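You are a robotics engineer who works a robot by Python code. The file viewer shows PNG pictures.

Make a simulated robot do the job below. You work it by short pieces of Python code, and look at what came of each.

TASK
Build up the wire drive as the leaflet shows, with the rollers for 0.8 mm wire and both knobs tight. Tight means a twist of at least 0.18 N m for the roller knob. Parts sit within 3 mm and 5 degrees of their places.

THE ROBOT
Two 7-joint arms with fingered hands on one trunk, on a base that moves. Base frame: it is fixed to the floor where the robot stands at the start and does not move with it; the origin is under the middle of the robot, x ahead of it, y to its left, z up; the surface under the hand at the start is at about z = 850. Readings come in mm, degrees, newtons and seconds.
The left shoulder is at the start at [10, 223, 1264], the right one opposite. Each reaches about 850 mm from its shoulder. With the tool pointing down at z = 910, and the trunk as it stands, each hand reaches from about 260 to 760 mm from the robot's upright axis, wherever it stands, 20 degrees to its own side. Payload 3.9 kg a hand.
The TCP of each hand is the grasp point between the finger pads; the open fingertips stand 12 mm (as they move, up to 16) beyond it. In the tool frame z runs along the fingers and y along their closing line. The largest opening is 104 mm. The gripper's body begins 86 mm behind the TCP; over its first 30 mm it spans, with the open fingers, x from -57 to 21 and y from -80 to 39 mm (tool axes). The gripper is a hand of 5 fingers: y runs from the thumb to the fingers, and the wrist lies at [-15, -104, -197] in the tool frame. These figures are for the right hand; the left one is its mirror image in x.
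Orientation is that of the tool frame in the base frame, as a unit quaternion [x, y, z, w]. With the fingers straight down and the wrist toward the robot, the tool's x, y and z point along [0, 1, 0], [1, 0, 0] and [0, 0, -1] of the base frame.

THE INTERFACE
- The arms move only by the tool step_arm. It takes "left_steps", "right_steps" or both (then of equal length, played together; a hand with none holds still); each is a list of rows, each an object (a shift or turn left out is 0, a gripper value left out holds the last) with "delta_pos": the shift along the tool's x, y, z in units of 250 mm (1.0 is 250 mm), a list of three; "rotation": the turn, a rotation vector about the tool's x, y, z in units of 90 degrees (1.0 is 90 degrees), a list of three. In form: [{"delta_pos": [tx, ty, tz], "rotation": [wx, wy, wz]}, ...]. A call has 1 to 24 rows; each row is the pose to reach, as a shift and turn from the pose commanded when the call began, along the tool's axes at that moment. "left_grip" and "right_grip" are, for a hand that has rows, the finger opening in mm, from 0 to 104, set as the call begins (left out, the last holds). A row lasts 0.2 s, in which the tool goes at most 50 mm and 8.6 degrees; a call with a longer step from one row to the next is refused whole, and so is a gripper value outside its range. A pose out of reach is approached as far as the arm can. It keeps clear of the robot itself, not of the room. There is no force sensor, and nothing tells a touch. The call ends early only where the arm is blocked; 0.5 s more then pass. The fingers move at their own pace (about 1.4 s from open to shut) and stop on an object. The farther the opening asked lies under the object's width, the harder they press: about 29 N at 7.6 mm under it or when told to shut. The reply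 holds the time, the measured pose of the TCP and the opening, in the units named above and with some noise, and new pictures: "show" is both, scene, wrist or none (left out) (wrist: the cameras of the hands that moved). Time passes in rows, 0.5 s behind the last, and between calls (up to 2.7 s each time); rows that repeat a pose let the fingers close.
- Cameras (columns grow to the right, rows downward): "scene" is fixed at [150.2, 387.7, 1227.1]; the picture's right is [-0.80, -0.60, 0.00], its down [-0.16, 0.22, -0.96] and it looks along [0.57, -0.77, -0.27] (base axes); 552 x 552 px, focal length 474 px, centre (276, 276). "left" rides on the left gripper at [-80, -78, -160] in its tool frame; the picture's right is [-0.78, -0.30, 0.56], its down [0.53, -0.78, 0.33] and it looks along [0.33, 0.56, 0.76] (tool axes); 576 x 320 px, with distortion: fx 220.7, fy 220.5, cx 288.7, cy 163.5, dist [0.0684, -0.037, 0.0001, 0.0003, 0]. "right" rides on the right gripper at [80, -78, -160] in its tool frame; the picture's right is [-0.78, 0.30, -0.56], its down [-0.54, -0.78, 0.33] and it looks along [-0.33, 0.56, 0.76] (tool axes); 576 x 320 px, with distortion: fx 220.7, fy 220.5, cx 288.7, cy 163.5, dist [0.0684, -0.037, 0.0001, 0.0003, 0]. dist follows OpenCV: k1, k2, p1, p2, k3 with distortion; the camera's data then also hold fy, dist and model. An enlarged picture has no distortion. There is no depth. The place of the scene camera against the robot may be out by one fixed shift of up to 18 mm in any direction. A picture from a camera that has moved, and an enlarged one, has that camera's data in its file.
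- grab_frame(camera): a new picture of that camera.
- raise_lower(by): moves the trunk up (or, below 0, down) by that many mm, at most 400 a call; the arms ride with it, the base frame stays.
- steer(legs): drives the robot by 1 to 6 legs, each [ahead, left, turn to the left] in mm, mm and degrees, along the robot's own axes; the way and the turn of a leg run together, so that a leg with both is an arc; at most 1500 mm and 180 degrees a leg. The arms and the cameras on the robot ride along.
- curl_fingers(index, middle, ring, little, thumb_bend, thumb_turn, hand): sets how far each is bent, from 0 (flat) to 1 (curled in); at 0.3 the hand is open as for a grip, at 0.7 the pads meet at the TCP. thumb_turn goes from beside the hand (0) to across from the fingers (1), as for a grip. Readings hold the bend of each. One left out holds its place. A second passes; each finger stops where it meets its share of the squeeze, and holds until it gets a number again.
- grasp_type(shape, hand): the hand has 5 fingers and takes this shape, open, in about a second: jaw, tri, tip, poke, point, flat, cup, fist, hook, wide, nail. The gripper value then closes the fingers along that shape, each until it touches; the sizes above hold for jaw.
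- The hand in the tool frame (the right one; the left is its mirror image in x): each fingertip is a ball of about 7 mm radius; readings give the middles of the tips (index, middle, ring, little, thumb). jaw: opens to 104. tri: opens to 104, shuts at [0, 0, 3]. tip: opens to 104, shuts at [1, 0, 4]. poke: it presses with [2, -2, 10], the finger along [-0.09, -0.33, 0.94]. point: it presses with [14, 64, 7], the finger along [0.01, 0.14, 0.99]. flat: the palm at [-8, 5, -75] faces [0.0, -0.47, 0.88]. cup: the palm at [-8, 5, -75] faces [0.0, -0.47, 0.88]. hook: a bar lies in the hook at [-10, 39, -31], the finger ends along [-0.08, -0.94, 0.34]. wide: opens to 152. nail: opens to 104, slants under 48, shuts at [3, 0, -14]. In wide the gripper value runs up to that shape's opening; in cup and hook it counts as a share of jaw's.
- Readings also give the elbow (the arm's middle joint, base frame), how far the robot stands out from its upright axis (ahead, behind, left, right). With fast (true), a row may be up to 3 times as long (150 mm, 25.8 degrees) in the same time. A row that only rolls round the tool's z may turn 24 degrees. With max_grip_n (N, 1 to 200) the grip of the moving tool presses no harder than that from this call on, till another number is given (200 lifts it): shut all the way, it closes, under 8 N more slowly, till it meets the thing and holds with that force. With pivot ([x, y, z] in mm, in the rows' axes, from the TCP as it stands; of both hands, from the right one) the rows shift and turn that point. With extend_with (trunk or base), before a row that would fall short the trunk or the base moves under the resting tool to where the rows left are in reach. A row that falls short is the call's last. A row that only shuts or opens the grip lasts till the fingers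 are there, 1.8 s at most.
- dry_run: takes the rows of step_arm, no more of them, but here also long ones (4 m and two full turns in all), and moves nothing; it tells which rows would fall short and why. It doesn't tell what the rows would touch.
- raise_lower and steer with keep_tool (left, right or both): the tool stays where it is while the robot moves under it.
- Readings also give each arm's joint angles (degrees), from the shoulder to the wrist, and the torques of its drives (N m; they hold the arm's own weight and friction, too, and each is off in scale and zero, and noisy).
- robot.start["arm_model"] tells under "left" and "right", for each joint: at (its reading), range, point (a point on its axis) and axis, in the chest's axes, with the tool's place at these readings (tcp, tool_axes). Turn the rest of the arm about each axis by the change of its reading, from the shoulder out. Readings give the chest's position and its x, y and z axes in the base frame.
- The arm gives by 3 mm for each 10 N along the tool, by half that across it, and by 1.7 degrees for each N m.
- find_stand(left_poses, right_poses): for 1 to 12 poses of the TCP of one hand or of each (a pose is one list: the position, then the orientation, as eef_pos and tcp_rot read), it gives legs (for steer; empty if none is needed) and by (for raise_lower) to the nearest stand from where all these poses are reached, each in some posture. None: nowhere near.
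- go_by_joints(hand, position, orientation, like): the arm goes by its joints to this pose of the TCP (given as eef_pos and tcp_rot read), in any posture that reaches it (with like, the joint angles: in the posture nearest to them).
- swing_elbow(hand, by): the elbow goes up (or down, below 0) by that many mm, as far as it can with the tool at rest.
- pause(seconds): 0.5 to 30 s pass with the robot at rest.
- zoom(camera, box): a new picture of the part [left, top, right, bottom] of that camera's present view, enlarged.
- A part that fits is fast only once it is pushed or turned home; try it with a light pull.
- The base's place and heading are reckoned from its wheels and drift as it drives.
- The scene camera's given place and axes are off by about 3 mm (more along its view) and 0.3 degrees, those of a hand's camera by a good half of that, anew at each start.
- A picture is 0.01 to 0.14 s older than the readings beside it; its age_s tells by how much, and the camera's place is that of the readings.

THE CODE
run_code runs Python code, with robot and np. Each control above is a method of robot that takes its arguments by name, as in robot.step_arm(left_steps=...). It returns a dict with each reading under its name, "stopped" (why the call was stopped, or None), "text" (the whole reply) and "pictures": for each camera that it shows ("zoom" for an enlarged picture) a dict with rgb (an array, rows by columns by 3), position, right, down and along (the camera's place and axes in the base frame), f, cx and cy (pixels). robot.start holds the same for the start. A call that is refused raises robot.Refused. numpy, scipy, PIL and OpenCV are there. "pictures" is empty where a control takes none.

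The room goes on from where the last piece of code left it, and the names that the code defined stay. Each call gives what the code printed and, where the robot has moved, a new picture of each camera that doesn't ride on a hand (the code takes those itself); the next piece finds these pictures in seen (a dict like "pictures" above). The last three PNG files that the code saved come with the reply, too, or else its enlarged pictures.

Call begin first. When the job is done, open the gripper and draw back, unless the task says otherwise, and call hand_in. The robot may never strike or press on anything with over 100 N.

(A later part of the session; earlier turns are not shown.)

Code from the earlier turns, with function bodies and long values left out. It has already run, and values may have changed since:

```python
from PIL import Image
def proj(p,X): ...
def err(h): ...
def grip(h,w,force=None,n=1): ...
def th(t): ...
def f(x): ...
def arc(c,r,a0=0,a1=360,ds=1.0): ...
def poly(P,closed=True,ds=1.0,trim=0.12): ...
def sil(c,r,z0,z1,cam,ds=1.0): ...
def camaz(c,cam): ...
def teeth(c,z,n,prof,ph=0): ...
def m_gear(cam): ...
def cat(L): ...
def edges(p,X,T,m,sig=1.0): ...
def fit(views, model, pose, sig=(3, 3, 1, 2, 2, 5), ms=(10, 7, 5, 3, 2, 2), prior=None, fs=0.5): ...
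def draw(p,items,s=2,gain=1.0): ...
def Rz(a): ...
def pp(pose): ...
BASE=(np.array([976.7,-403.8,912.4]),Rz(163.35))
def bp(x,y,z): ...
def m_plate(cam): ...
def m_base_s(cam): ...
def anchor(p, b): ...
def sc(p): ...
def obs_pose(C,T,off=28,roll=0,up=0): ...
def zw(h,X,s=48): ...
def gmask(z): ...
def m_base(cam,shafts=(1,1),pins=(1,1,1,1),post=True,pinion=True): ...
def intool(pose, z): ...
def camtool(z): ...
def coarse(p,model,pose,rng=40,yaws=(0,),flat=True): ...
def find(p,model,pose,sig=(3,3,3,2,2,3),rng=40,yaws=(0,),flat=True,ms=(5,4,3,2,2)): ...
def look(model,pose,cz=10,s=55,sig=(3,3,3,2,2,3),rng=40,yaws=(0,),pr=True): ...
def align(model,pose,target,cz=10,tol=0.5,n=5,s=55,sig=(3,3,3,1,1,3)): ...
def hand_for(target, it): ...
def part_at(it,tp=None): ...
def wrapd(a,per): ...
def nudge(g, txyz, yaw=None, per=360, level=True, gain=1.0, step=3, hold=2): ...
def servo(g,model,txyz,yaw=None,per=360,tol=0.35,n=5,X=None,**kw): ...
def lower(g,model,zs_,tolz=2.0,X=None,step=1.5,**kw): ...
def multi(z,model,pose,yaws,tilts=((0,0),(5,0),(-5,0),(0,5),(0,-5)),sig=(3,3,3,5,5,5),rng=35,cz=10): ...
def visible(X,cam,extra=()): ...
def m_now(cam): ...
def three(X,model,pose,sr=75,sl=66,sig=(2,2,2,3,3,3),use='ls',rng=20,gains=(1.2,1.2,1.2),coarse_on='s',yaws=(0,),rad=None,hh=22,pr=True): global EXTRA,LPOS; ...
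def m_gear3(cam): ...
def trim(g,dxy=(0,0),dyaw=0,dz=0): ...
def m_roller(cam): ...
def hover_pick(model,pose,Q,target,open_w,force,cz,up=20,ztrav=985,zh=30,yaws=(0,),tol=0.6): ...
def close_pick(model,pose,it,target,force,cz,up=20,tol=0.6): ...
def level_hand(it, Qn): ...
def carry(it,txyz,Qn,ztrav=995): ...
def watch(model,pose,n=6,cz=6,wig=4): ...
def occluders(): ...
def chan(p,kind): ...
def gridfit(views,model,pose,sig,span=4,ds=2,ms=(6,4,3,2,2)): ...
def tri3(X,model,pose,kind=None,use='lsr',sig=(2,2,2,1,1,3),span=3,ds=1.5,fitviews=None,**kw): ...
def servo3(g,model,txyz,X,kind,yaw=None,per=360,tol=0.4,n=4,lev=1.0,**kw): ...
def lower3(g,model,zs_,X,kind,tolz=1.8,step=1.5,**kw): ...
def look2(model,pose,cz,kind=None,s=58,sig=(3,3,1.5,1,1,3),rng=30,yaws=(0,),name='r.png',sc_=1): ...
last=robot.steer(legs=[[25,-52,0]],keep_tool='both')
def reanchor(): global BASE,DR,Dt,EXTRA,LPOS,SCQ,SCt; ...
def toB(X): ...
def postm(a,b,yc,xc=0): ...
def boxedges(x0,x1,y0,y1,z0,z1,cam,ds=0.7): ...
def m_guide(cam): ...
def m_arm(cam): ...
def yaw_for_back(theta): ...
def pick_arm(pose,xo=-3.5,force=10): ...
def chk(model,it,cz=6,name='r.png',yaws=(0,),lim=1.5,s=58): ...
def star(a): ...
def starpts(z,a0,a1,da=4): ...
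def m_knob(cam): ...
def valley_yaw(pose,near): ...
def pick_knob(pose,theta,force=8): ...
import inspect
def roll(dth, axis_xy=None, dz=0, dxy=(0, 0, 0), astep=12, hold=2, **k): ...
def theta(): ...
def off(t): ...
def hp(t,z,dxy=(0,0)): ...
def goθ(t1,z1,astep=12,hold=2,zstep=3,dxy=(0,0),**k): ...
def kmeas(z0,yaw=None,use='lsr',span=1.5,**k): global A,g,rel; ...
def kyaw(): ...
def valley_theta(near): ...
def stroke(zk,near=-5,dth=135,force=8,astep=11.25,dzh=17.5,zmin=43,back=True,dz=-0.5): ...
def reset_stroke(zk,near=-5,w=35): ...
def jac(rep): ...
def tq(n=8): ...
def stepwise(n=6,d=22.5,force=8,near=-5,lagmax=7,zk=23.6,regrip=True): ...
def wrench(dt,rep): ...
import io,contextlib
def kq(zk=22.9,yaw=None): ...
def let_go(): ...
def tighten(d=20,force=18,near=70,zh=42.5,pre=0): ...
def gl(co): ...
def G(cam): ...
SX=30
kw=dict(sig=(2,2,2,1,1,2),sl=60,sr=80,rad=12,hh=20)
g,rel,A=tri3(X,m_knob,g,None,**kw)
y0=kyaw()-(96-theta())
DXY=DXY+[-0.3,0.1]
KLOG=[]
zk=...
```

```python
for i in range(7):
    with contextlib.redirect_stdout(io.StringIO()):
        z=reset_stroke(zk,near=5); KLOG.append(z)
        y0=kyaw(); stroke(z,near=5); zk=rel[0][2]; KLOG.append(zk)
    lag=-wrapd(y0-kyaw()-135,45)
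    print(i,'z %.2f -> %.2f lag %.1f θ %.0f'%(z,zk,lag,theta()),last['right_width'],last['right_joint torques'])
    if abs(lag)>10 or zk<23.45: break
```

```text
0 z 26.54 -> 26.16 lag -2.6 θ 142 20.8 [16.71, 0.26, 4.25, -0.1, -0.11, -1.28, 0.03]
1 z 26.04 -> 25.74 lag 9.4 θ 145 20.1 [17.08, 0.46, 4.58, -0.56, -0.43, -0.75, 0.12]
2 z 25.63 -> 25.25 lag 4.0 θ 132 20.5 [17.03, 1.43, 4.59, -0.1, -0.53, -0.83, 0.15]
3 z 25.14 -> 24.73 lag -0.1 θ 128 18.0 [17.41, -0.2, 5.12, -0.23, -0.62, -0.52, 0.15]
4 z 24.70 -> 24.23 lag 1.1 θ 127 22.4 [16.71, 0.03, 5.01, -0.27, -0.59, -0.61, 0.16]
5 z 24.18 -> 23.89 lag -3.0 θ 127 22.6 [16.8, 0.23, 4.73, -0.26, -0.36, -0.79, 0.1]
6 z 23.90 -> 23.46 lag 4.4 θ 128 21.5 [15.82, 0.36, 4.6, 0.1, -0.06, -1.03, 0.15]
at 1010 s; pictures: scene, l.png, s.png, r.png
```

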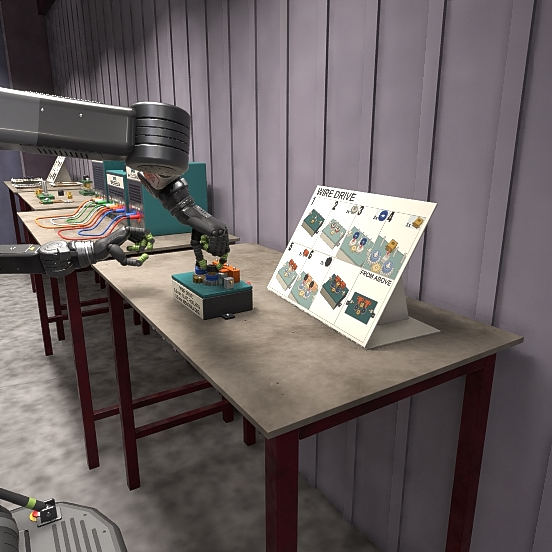

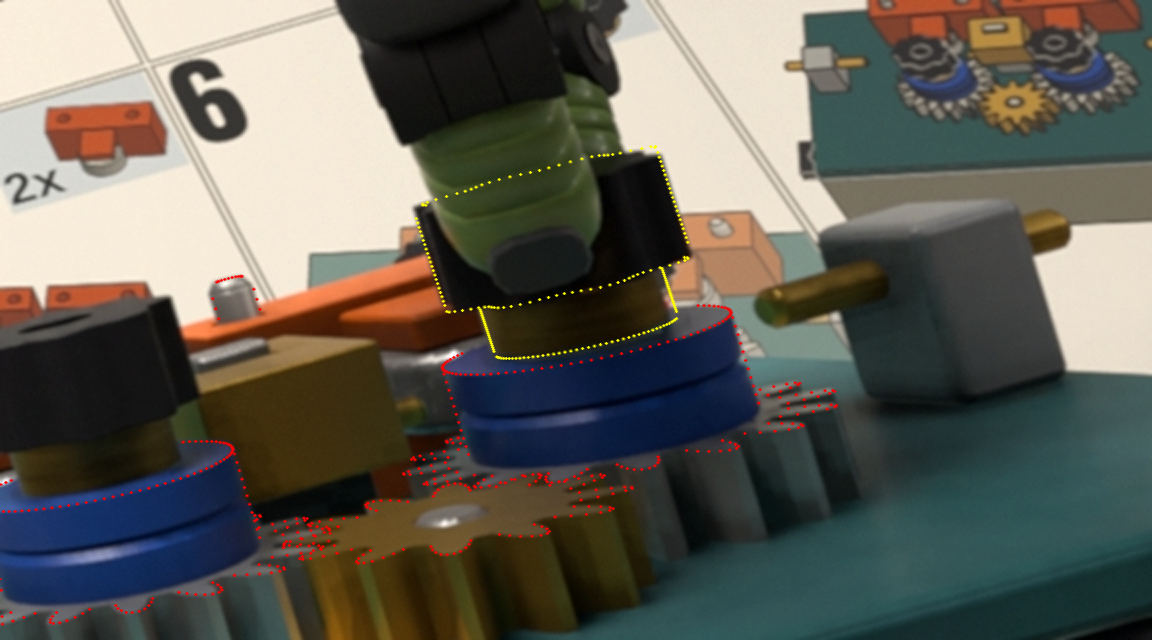

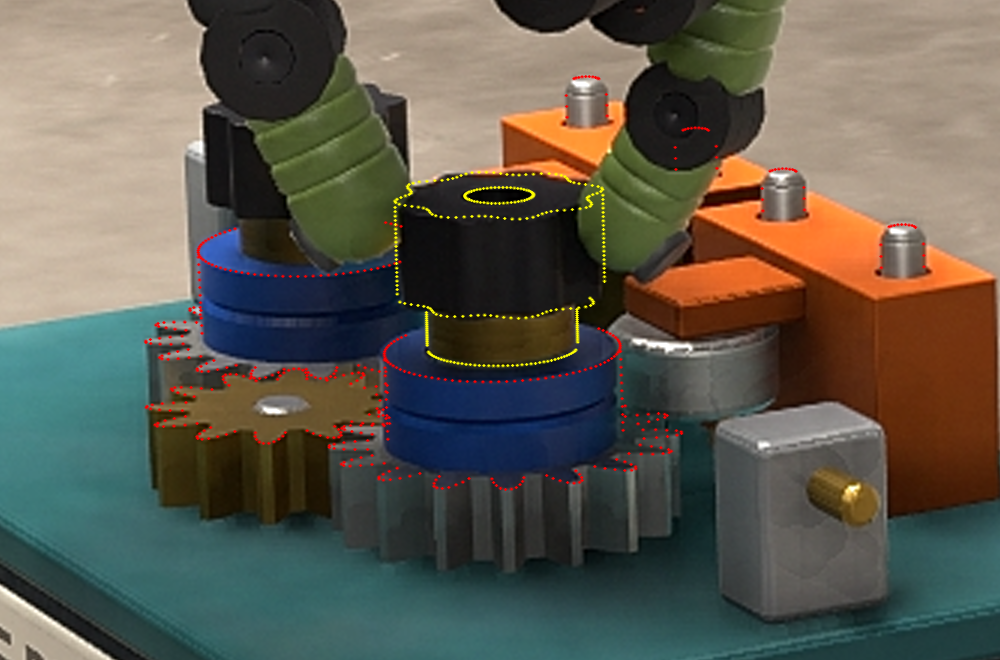

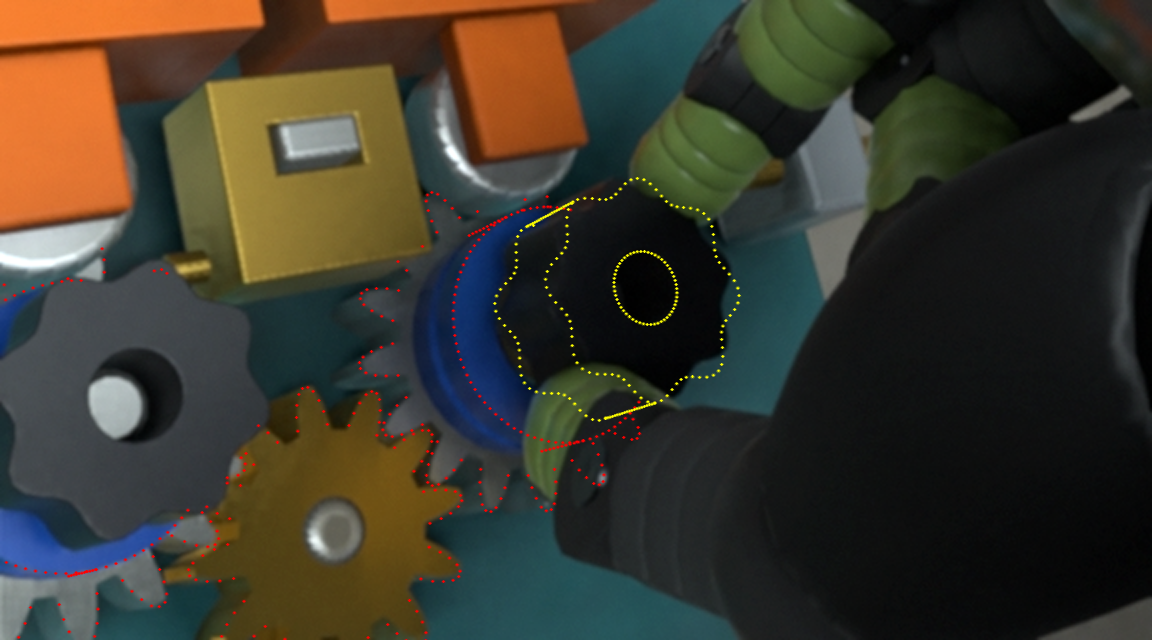

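```python
def kfind(zk=23):
    global g,rel,A
    _,_,A=three(bp(SX,0,zk+2),None,(bp(SX,0,zk),BASE[1]),pr=False,**kw)
    best=None
    for y in np.arange(0,45,5.):
        gg,inf=fit(list(A.values()),m_knob,(bp(SX,0,zk),BASE[1]*Rz(y)),sig=(.4,.4,1,.3,.3,4),ms=(6,4,3,2,2))
        sc_=inf['inl'][1]+inf['inl'][2]
        if best is None or sc_>best[0]: best=(sc_,gg,inf)
    g=best[1]; rel=(toB(g[0]),BASE[1].inv()*g[1]); print('knob',pp(rel),best[2]['inl'])
    X=bp(SX,0,zk+2)
    for k in A:
        items=[(m_now,BASE),(m_knob,g)]
        if k=='s': im=draw(A[k],items,3,gain=1.2); u,v=(proj(A[k],X)*3).astype(int); im=im[max(0,v-330):v+330,max(0,u-500):u+500]
        else: im=draw(A[k],items,2,gain=1.4)
        Image.fromarray(im).save(k+'.png')
    return kyaw()
yfit=kyaw(); yh=kfind(23.3); print('held, lag vs earlier fit',wrapd(yh-yfit,45))
Wr=let_go()
goθ(valley_theta(30),43.5,astep=14); print(kfind(23.3),theta(),valley_theta(30))
```

```text
Traceback (most recent call last):
  File "code141", line 17, in <module>
    yfit=kyaw(); yh=kfind(23.3); print('held, lag vs earlier fit',wrapd(yh-yfit,45))
                    ~~~~~^^^^^^
  File "code141", line 7, in kfind
    sc_=inf['inl'][1]+inf['inl'][2]
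                      ~~~~~~~~~~^^^
IndexError: list index out of range
at 1010 s; pictures: l.png, s.png
```

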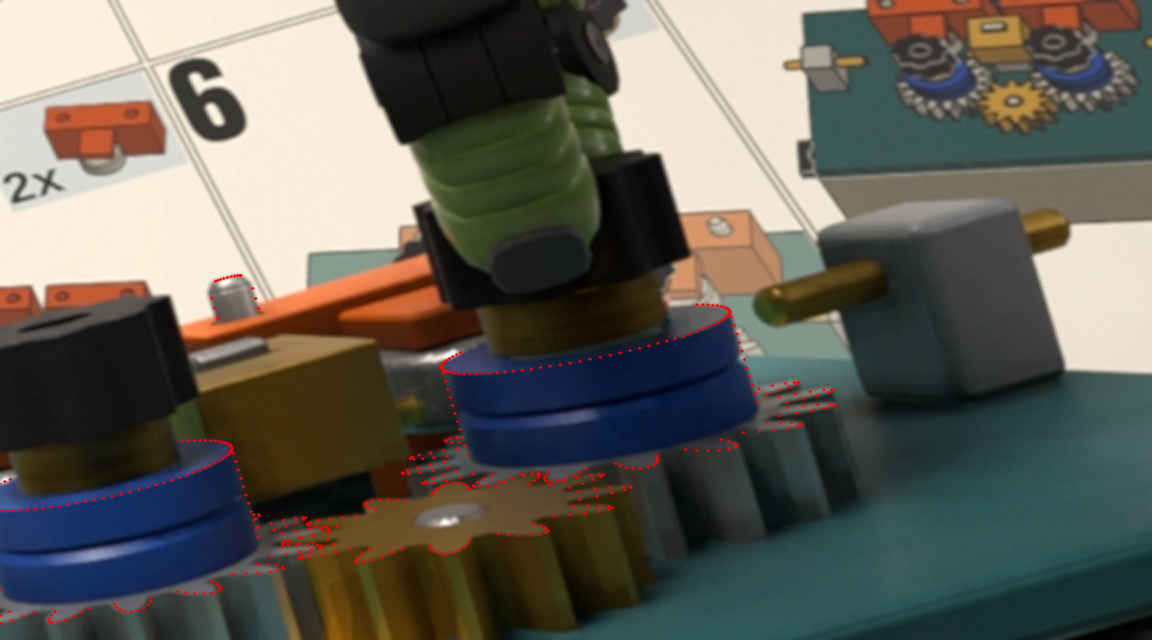

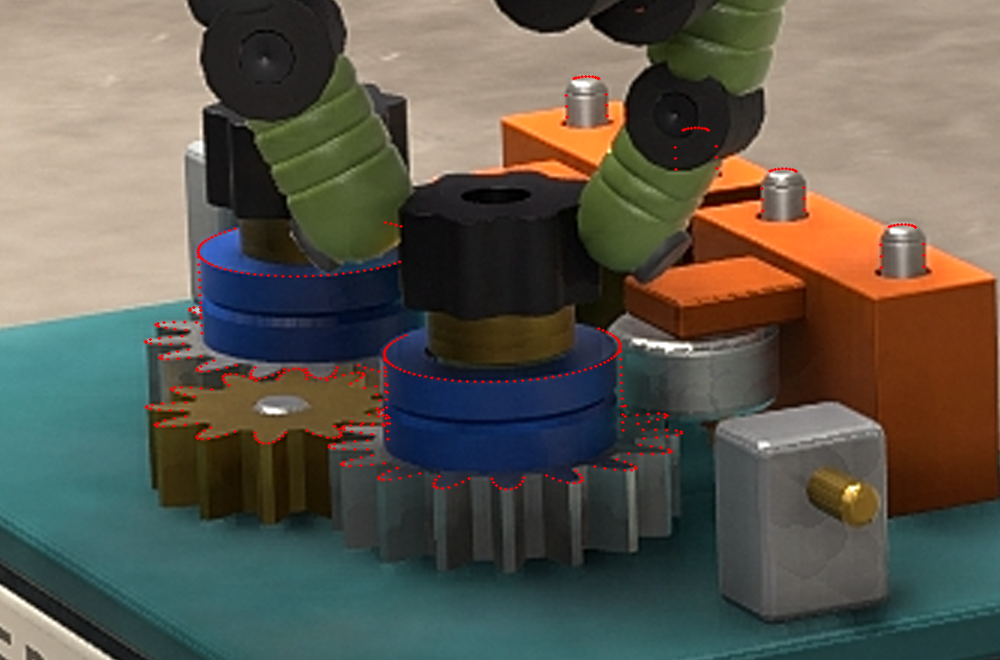

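```python
exec(inspect.getsource(kfind).replace("pr=False,**kw","pr=False,use='lsr',**kw"))
yfit=kyaw(); yh=kfind(23.3); print('held, lag vs earlier fit',wrapd(yh-yfit,45))
Wr=let_go()
goθ(valley_theta(30),43.5,astep=14); print(kfind(23.3),theta(),valley_theta(30))
```

```text
knob t [30.    0.32 23.42] tilt(xy) [-0.17  0.25] yaw 45.09 [0.57, 0.61, 0.36]
held, lag vs earlier fit 12.9070964198186
grip 35 -> 34.9 [0.56, 0.93, 0.96, 0.97, 0.56, 1.0] [[0.6, 24.4, 4.3], [-8.3, -3.7, -48.3], [-25.2, -6.2, -56.0], [-34.9, -7.4, -63.9], [0.7, -24.7, 3.2]]
F [-0.31  3.08  0.43] M [ 0.01  0.03 -0.01] sd 0.049 res [-0.03 -0.17 -0.   -0.09 -0.   -0.01 -0.  ] dtau [-0.71  0.09 -0.54  0.42  0.49 -0.43 -0.12]
yaw held 45.1 free 47.6 z 23.4
knob t [29.91  0.11 23.33] tilt(xy) [0.04 0.24] yaw 0.92 [0.71, 0.34, 0.6]
0.9234297247484926 18.08177606257317 19.77657027525151
at 1022 s; pictures: scene, l.png, s.png, r.png
```

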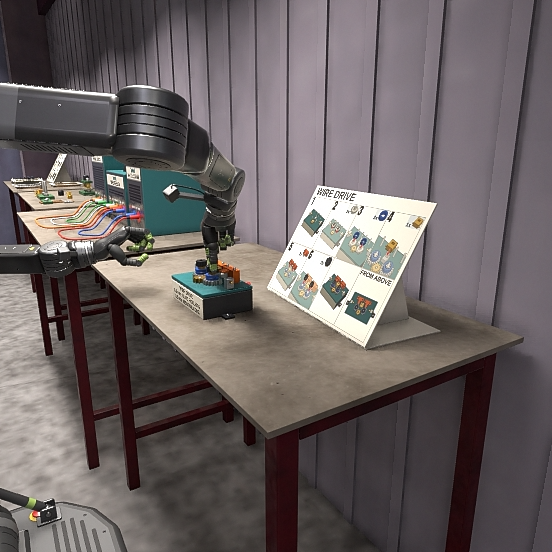

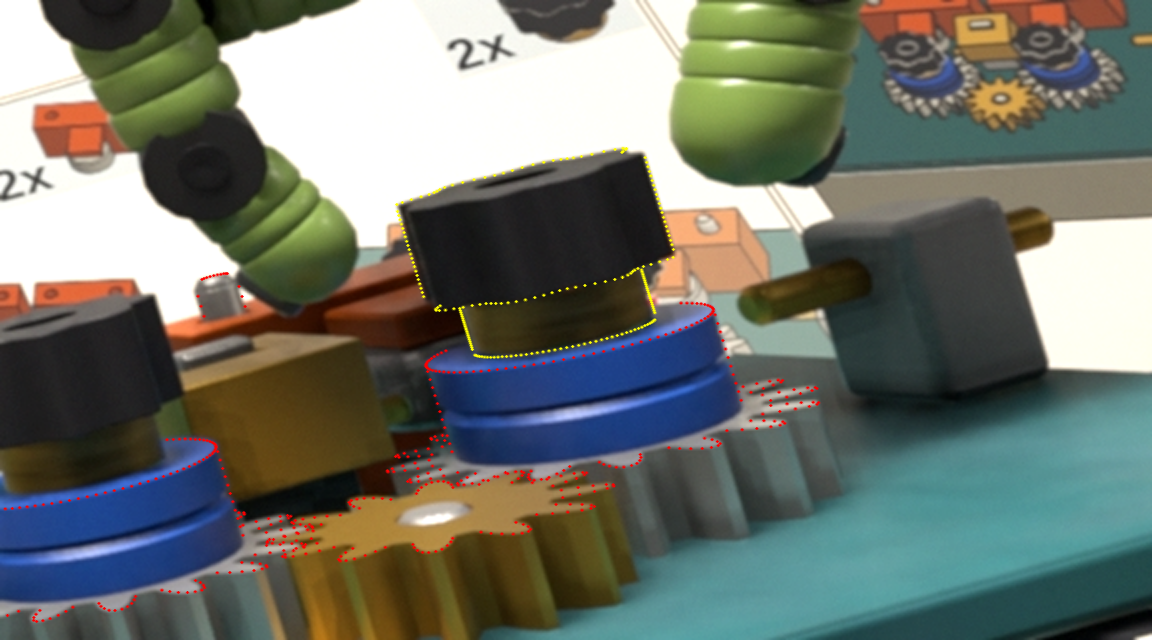

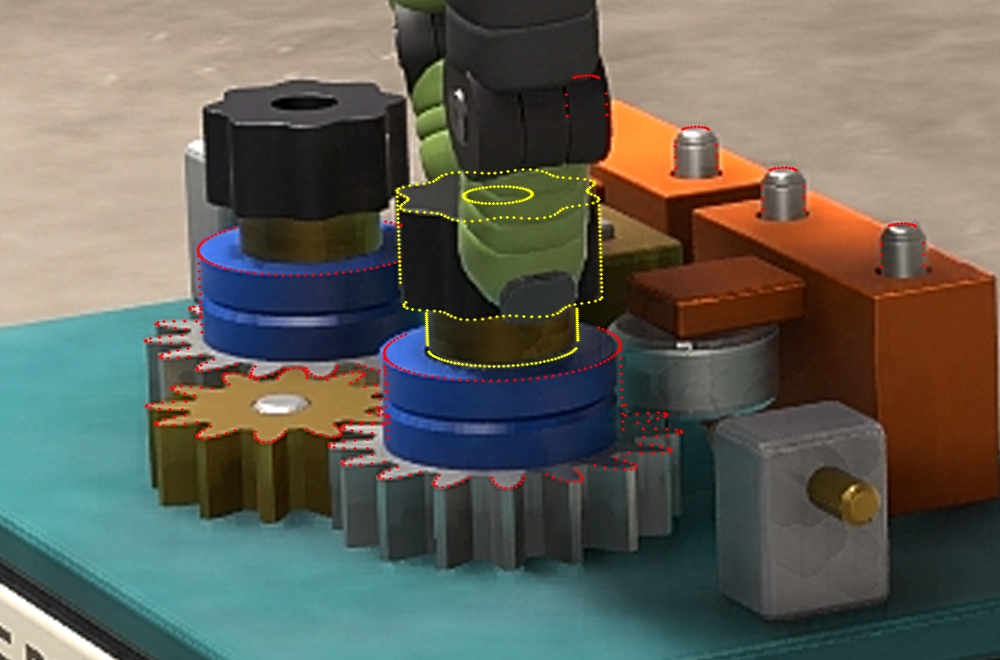

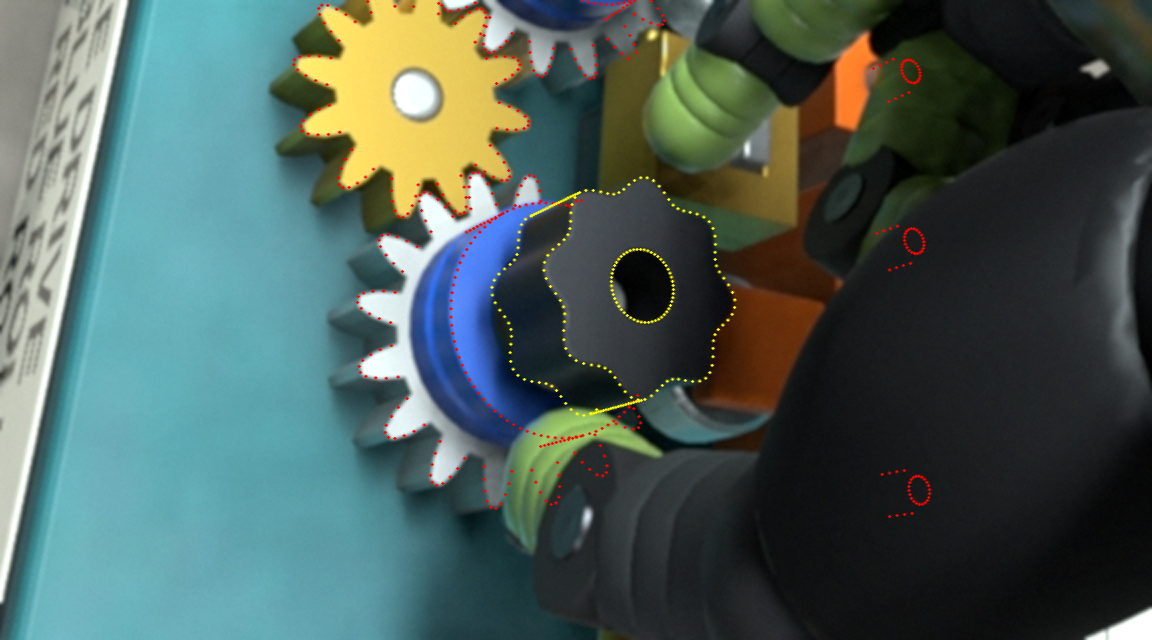

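```python
stepwise(n=5,zk=23.1,lagmax=14,near=20)
print(kyaw(),kfind(23.0))
Wr=let_go()
```

```text
grip 0 -> 20.5 [0.62, 0.99, 1.0, 1.0, 0.61, 1.0] [[0.0, 16.3, 3.9], [-7.8, -3.3, -56.3], [-24.1, -6.5, -64.4], [-35.8, -7.2, -68.5], [0.1, -18.8, 3.2]]
θ 42.3 turned 23.6 lag -1.1 z 23.29 tq [16.59  0.    5.54 -0.37  0.02  0.53  0.22] w 21.0 [-0.6, 16.8, 3.8] [0.8, -18.5, 3.7]
θ 64.8 turned 45.5 lag -0.5 z 23.22 tq [16.49 -0.12  5.5   0.13 -0.18  0.39  0.2 ] w 21.2 [-0.6, 16.8, 3.8] [-1.4, -19.3, 2.8]
θ 87.3 turned 69.6 lag -2.1 z 23.17 tq [16.46  0.12  5.46  0.44 -0.42  0.09  0.2 ] w 20.6 [-0.6, 16.8, 3.8] [0.8, -19.9, 2.4]
θ 109.8 turned 91.9 lag -1.9 z 23.12 tq [17.18  0.79  5.22  0.29 -0.52 -0.55  0.14] w 21.1 [-0.6, 16.8, 3.8] [-0.2, -19.5, 3.0]
θ 132.3 turned 112.2 lag 0.3 z 23.05 tq [17.06  0.73  4.63  0.31 -0.18 -1.2   0.08] w 21.4 [-0.6, 16.8, 3.8] [-0.2, -19.5, 3.0]
knob t [29.9   0.42 23.05] tilt(xy) [0.16 0.13] yaw 23.60 [0.42, 0.52, 0.53]
-111.31289391403833 23.59779877138175
grip 35 -> 35.7 [0.56, 0.93, 0.96, 0.97, 0.56, 1.0] [[-0.2, 24.8, 3.4], [-8.7, -4.0, -48.6], [-24.6, -6.8, -56.1], [-35.6, -8.9, -63.1], [0.7, -24.7, 2.5]]
F [-0.74  3.65  2.39] M [-0.01  0.   -0.01] sd 0.049 res [-0.02  0.01  0.01  0.03 -0.   -0.    0.  ] dtau [ 0.14  0.5  -0.13  0.51  0.37 -0.64 -0.11]
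yaw held 23.6 free 23.9 z 23.04
at 1047 s; pictures: scene, l.png, s.png, r.png
```

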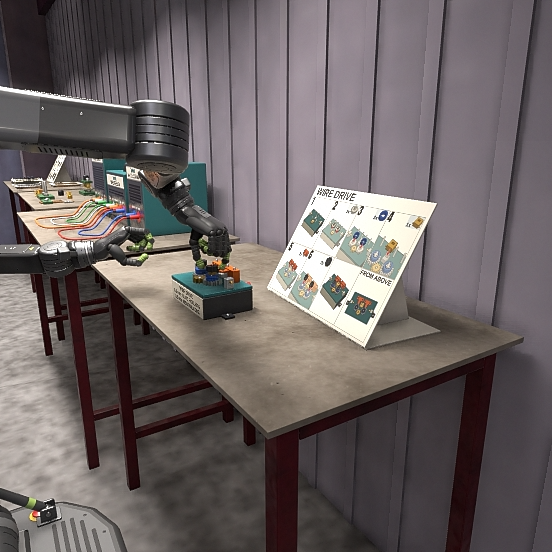

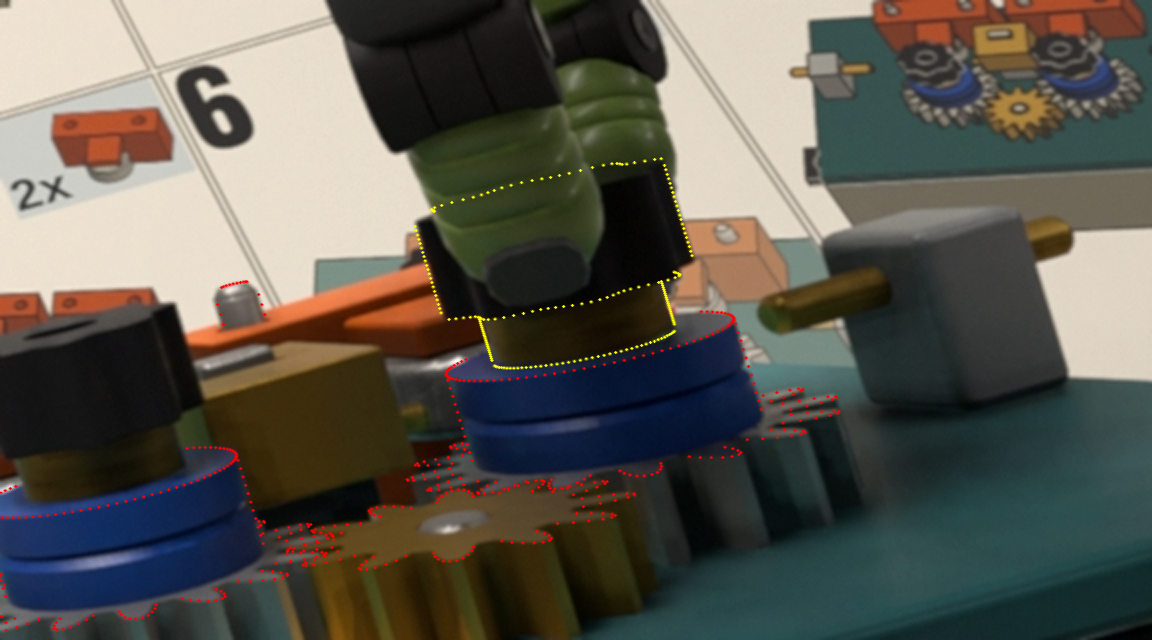

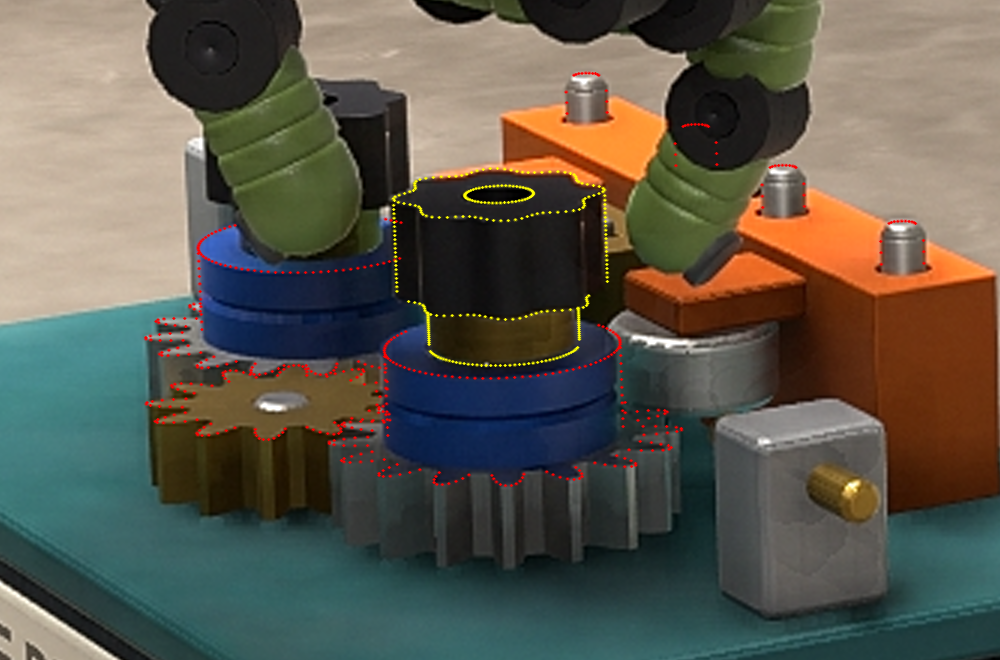

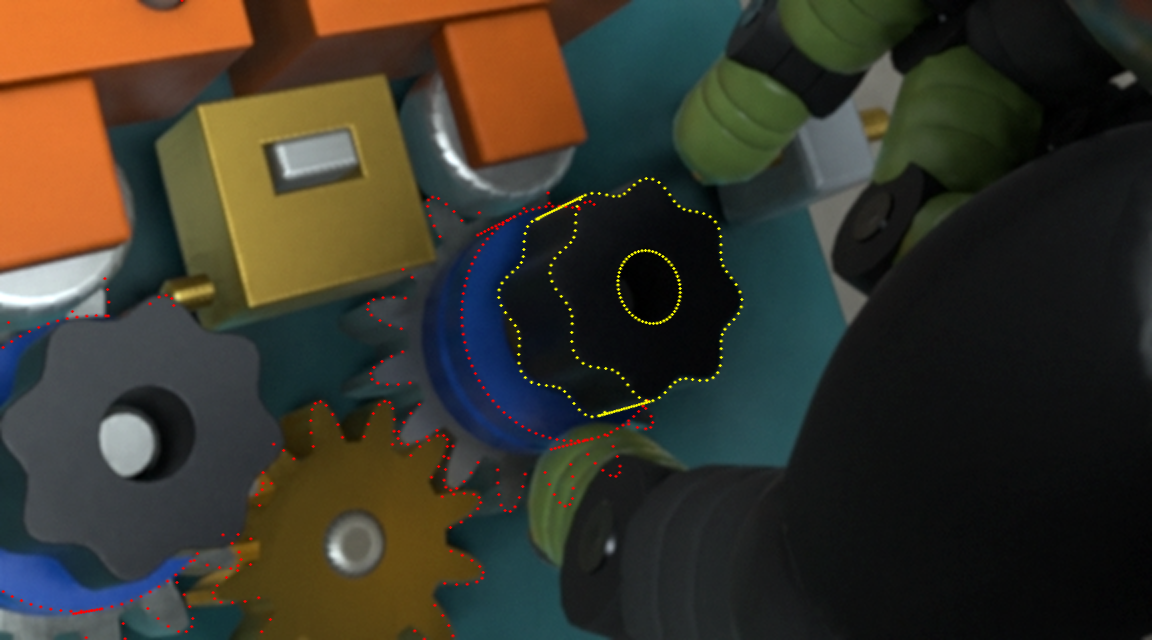

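```python
goθ(valley_theta(40),43.5,astep=14); kfind(23.0)
stepwise(n=6,d=15,zk=22.9,lagmax=9,near=40)
print(kyaw(),kfind(22.9))
Wr=let_go()
```

```text
knob t [29.68 -0.16 23.02] tilt(xy) [0.32 0.34] yaw 25.00 [0.48, 0.39, 0.65]
grip 0 -> 18.3 [0.62, 0.99, 1.0, 1.0, 0.61, 1.0] [[0.3, 15.8, 4.2], [-7.6, -4.7, -55.9], [-25.2, -6.6, -63.9], [-36.2, -6.6, -68.7], [0.4, -18.8, 2.7]]
θ 55.7 turned 12.1 lag 2.9 z 23.02 tq [16.16  0.1   4.93 -0.26 -0.06  0.27  0.21] w 18.2 [-0.2, 16.2, 3.8] [-1.1, -18.8, 3.0]
θ 70.7 turned 20.2 lag 9.8 z 22.97 tq [16.08  0.57  4.78  0.06 -0.1  -0.19  0.22] w 18.2 [-0.2, 16.2, 3.8] [-2.1, -18.4, 1.5]
knob t [29.76 -0.27 22.96] tilt(xy) [-0.02  0.29] yaw 4.41 [0.35, 0.52, 0.5]
4.815189168105425 4.4141656041090895
grip 35 -> 38.0 [0.56, 0.93, 0.96, 0.97, 0.54, 1.0] [[-0.1, 25.4, 3.8], [-8.4, -3.8, -46.9], [-24.5, -6.5, -56.9], [-36.1, -9.4, -62.7], [-0.1, -25.3, 2.2]]
F [ 2.06  0.97 -0.23] M [ 0.01  0.04 -0.05] sd 0.047 res [-0.01 -0.2   0.06 -0.03  0.   -0.01 -0.  ] dtau [-0.62 -1.17  0.13  0.94  0.3   0.3   0.08]
yaw held 4.4 free -4.3 z 22.91
at 1067 s; pictures: scene, l.png, s.png, r.png
```

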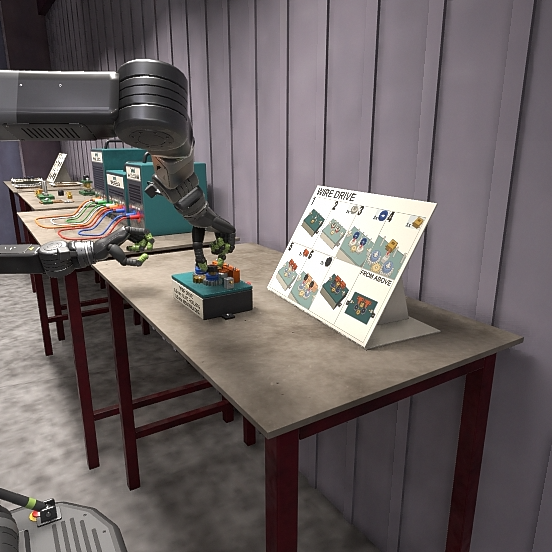

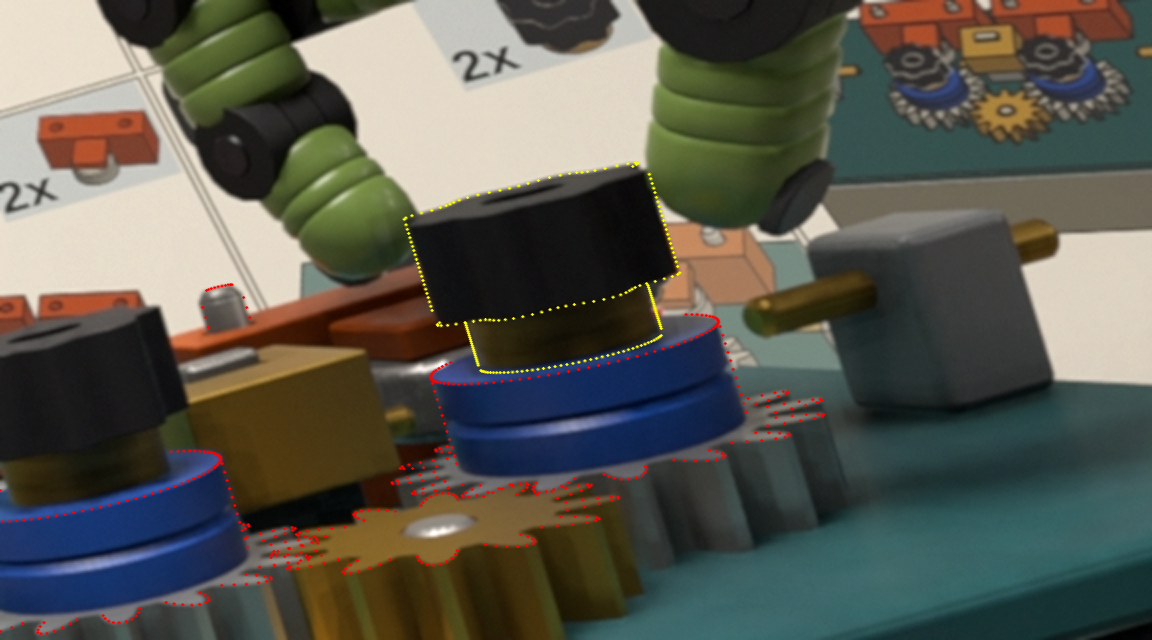

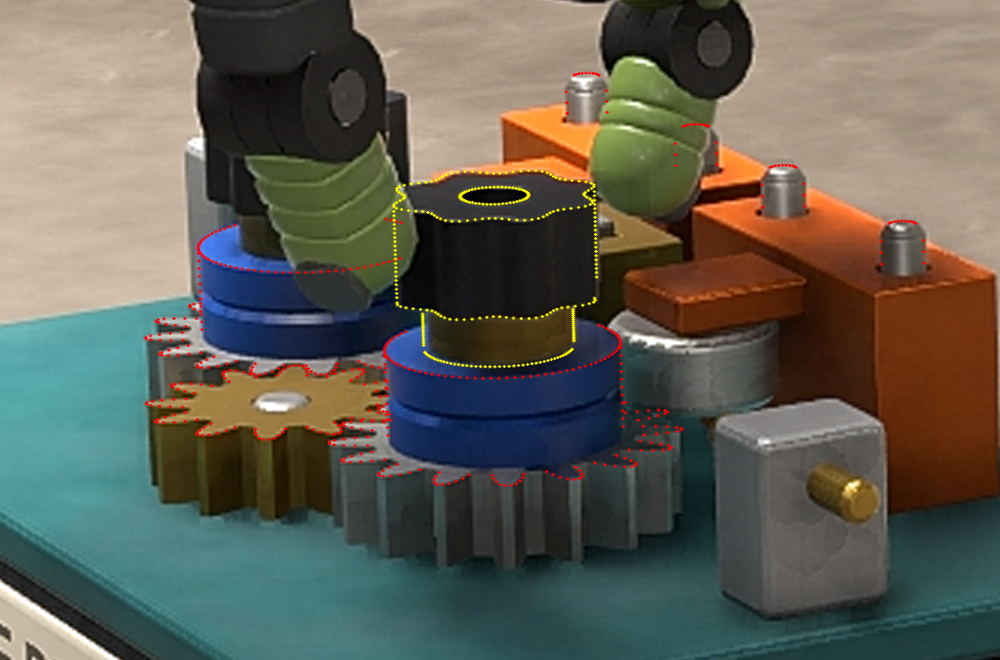

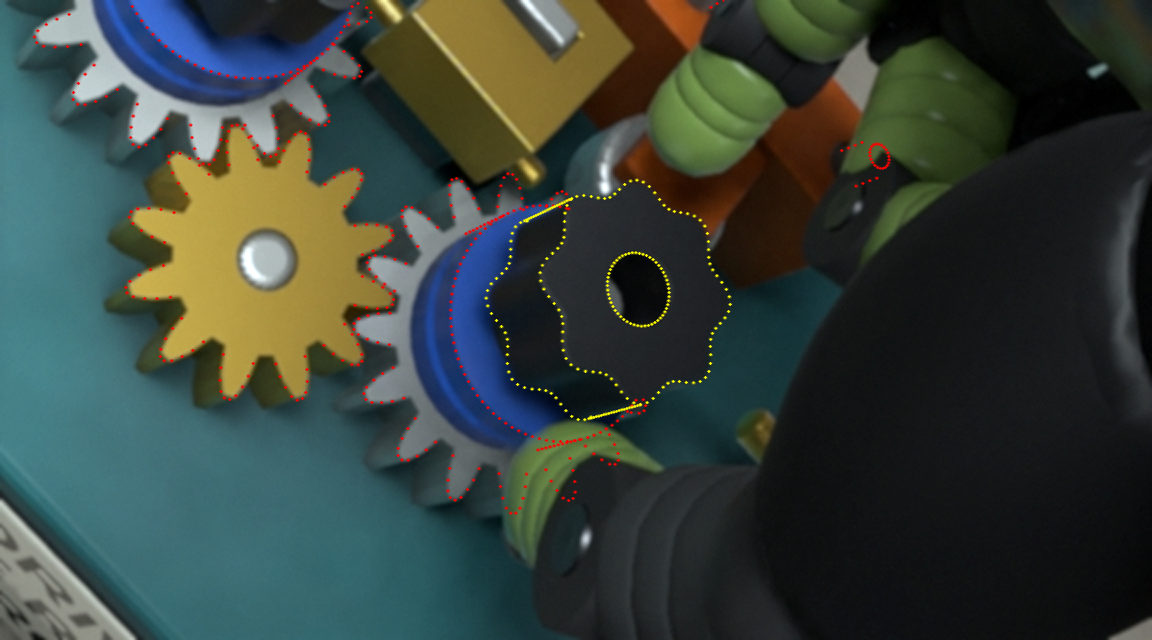

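```python
def tighten(d=20,force=18,near=70,zh=42.5,pre=0):
    y0=kyaw(); t0=valley_theta(near)-pre
    goθ(t0,zh,astep=12,hold=2); grip('right',0,force=force,n=4)
    goθ(t0+d,zh,astep=4,hold=2); print('θ',round(theta(),1),'w',last['right_width'],last['right_fingertips'][0],last['right_fingertips'][4],'err',err('right'))
    y=kfind(22.85); print('hand turned',d,'knob turned',round(wrapd(y0-y-12,45)+12,1))
    m1,s,r=tq(8); y2=kfind(22.85)
    for f in 'lsr': Image.open(f+'.png').save('t'+f+'.png')
    grip('right',35,n=2); m0,s,r=tq(8); Wr,sd,res=wrench(m1-m0,r)
    print('F',Wr[:3],'M',Wr[3:],'sd',sd[5].round(3),'dtau',m1-m0,'err free',err('right'))
    y3=kfind(22.85); print('creep',round(wrapd(y-y2,45),1),'on release',round(wrapd(y2-y3,45),1),'total',round(wrapd(y0-y3-12,45)+12,1))
    for f in 'lsr': Image.open('t'+f+'.png').save(f+'.png')
    return Wr
Wr=tighten(d=25,force=15,near=70)
```

```text
grip 0 -> 20.4 [0.63, 0.98, 1.0, 1.0, 0.62, 1.0] [[0.2, 16.2, 4.6], [-8.1, -4.0, -54.8], [-25.3, -6.6, -63.7], [-35.3, -8.4, -67.5], [-0.3, -17.7, 2.7]]
θ 95.0 w 20.7 [0.2, 16.2, 4.6] [-0.3, -17.7, 2.7] err (array([-2.  , -0.31, -0.5 ]), array([ 0.07, -0.25,  0.34]))
knob t [29.95 -0.06 22.85] tilt(xy) [-0.29 -0.06] yaw 20.67 [0.29, 0.5, 0.53]
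hand turned 25 knob turned 20.0
knob t [29.92 -0.06 22.85] tilt(xy) [-0.26 -0.05] yaw 20.73 [0.27, 0.5, 0.53]
grip 35 -> 36.0 [0.56, 0.93, 0.96, 0.97, 0.56, 1.0] [[0.0, 25.1, 4.3], [-9.0, -3.5, -47.6], [-25.1, -5.6, -56.5], [-36.4, -7.0, -63.0], [0.3, -25.2, 2.9]]
F [0.99 0.41 0.43] M [ 0.01  0.   -0.03] sd 0.047 dtau [ 0.07 -0.54  0.22  0.35  0.11  0.17  0.04] err free (array([-1.5 , -0.61,  0.  ]), array([-0.02, -0.11,  0.34]))
knob t [29.98  0.02 22.81] tilt(xy) [-0.32 -0.22] yaw 19.94 [0.24, 0.73, 0.7]
creep -0.1 on release 0.8 total 20.7
at 1081 s; pictures: scene, l.png, s.png, r.png
```

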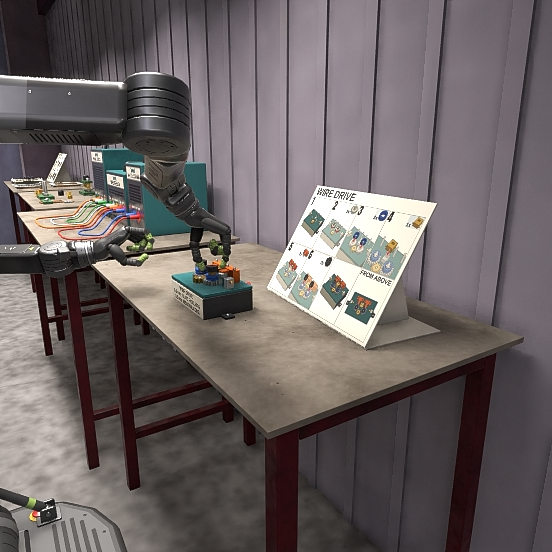

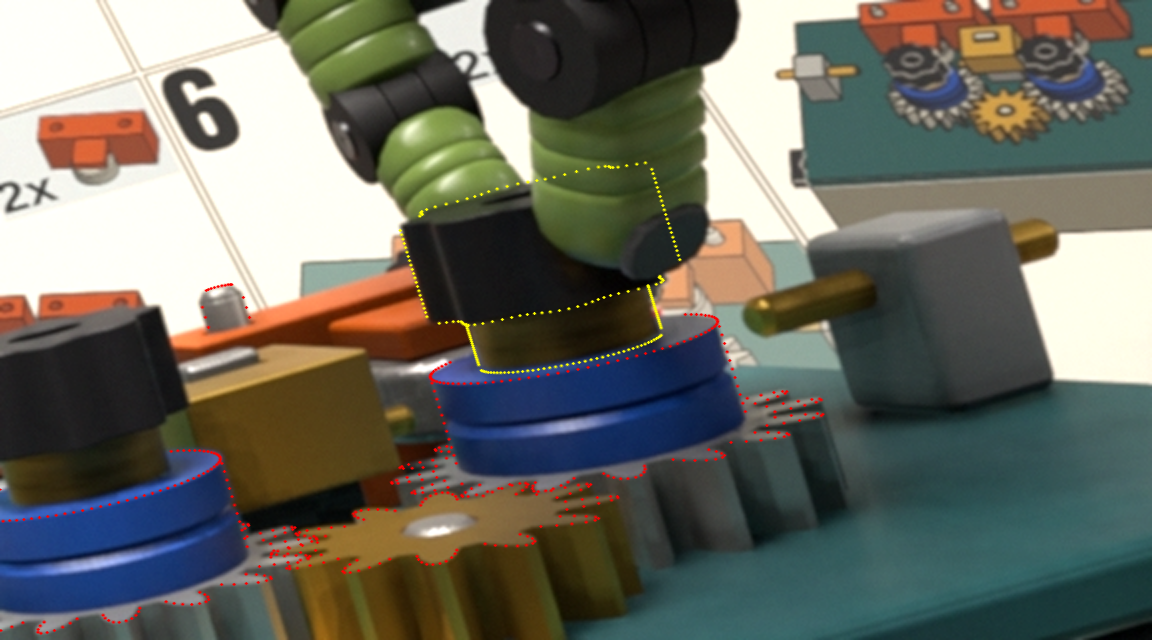

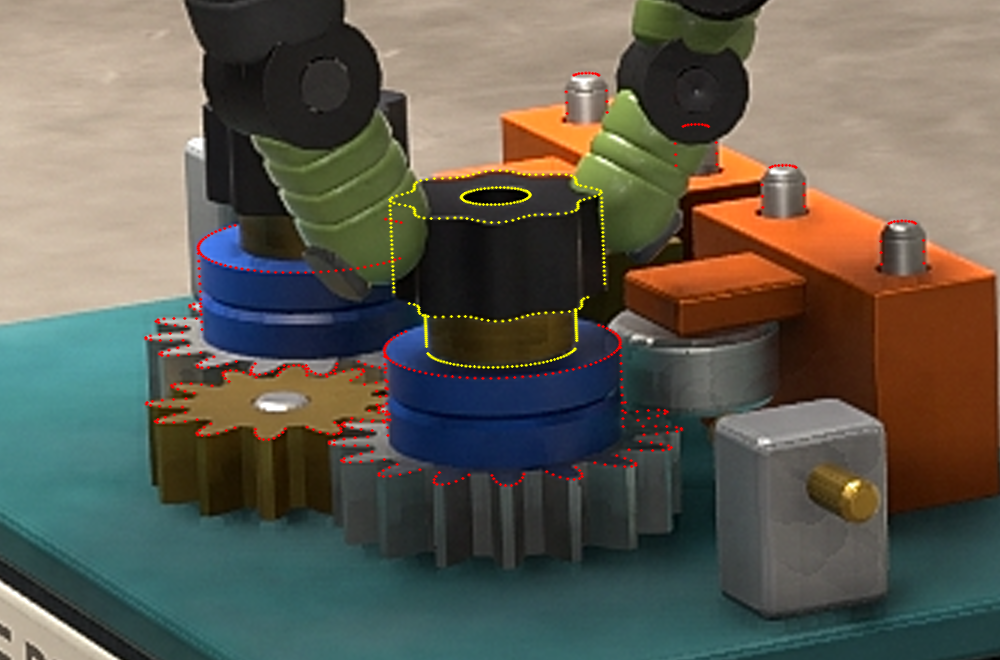

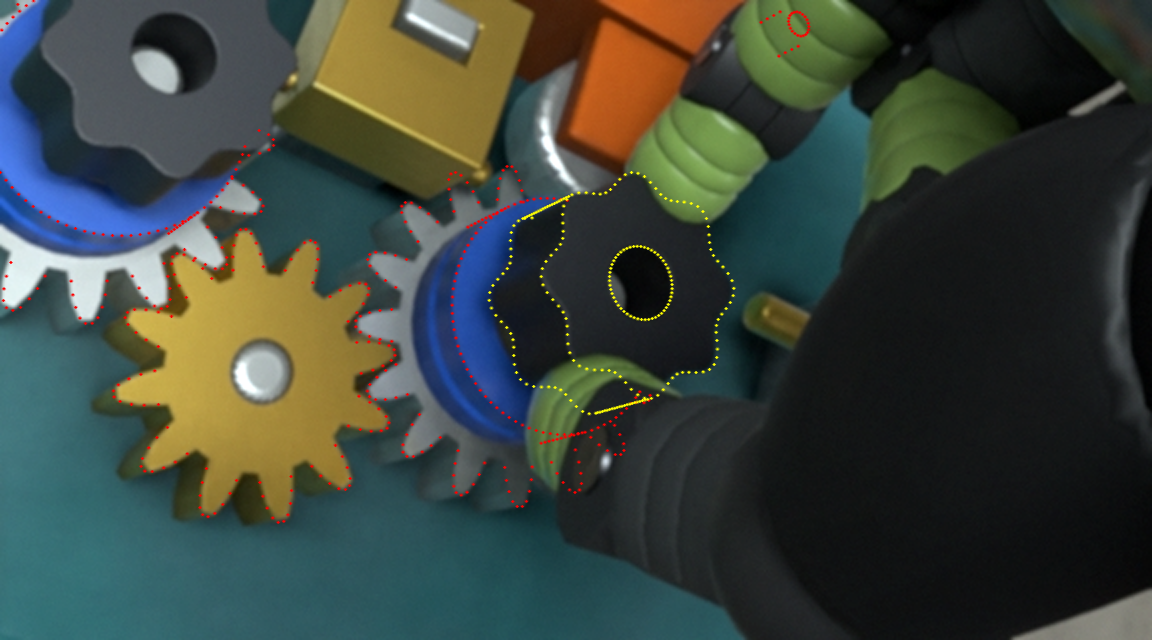

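```python
for i in range(3):
    Wr=tighten(d=24,force=20,near=70)
    if Wr[5]<-0.1: break
```

```text
grip 0 -> 18.4 [0.63, 0.99, 1.0, 1.0, 0.62, 1.0] [[0.7, 15.8, 3.6], [-9.1, -3.1, -56.6], [-24.7, -7.0, -63.4], [-36.3, -8.2, -68.9], [-1.5, -17.6, 3.6]]
θ 114.8 w 18.0 [1.7, 16.2, 3.4] [-1.5, -17.8, 1.4] err (array([-0.37, -0.74, -0.3 ]), array([0.08, 0.21, 0.37]))
knob t [29.97  0.06 22.86] tilt(xy) [-0.25  0.08] yaw 9.12 [0.4, 0.55, 0.47]
hand turned 24 knob turned 10.8
knob t [29.76 -0.12 22.88] tilt(xy) [0.14 0.3 ] yaw 4.40 [0.35, 0.56, 0.46]
grip 35 -> 36.0 [0.55, 0.93, 0.96, 0.97, 0.56, 1.0] [[-0.2, 25.4, 4.0], [-9.7, -4.3, -47.6], [-25.0, -7.4, -56.7], [-36.7, -8.0, -62.6], [-0.2, -26.6, 3.1]]
F [0.42 2.31 2.28] M [-0.   -0.04 -0.15] sd 0.048 dtau [ 0.43  0.16  0.38  0.54  0.29 -0.21  0.09] err free (array([ 0.43,  0.56, -0.1 ]), array([0.08, 0.21, 0.26]))
knob t [29.75  0.1  22.79] tilt(xy) [ 0.04 -0.05] yaw 5.30 [0.3, 0.74, 0.64]
creep 4.7 on release -0.9 total 14.6
at 1096 s; pictures: scene, l.png, s.png, r.png
```

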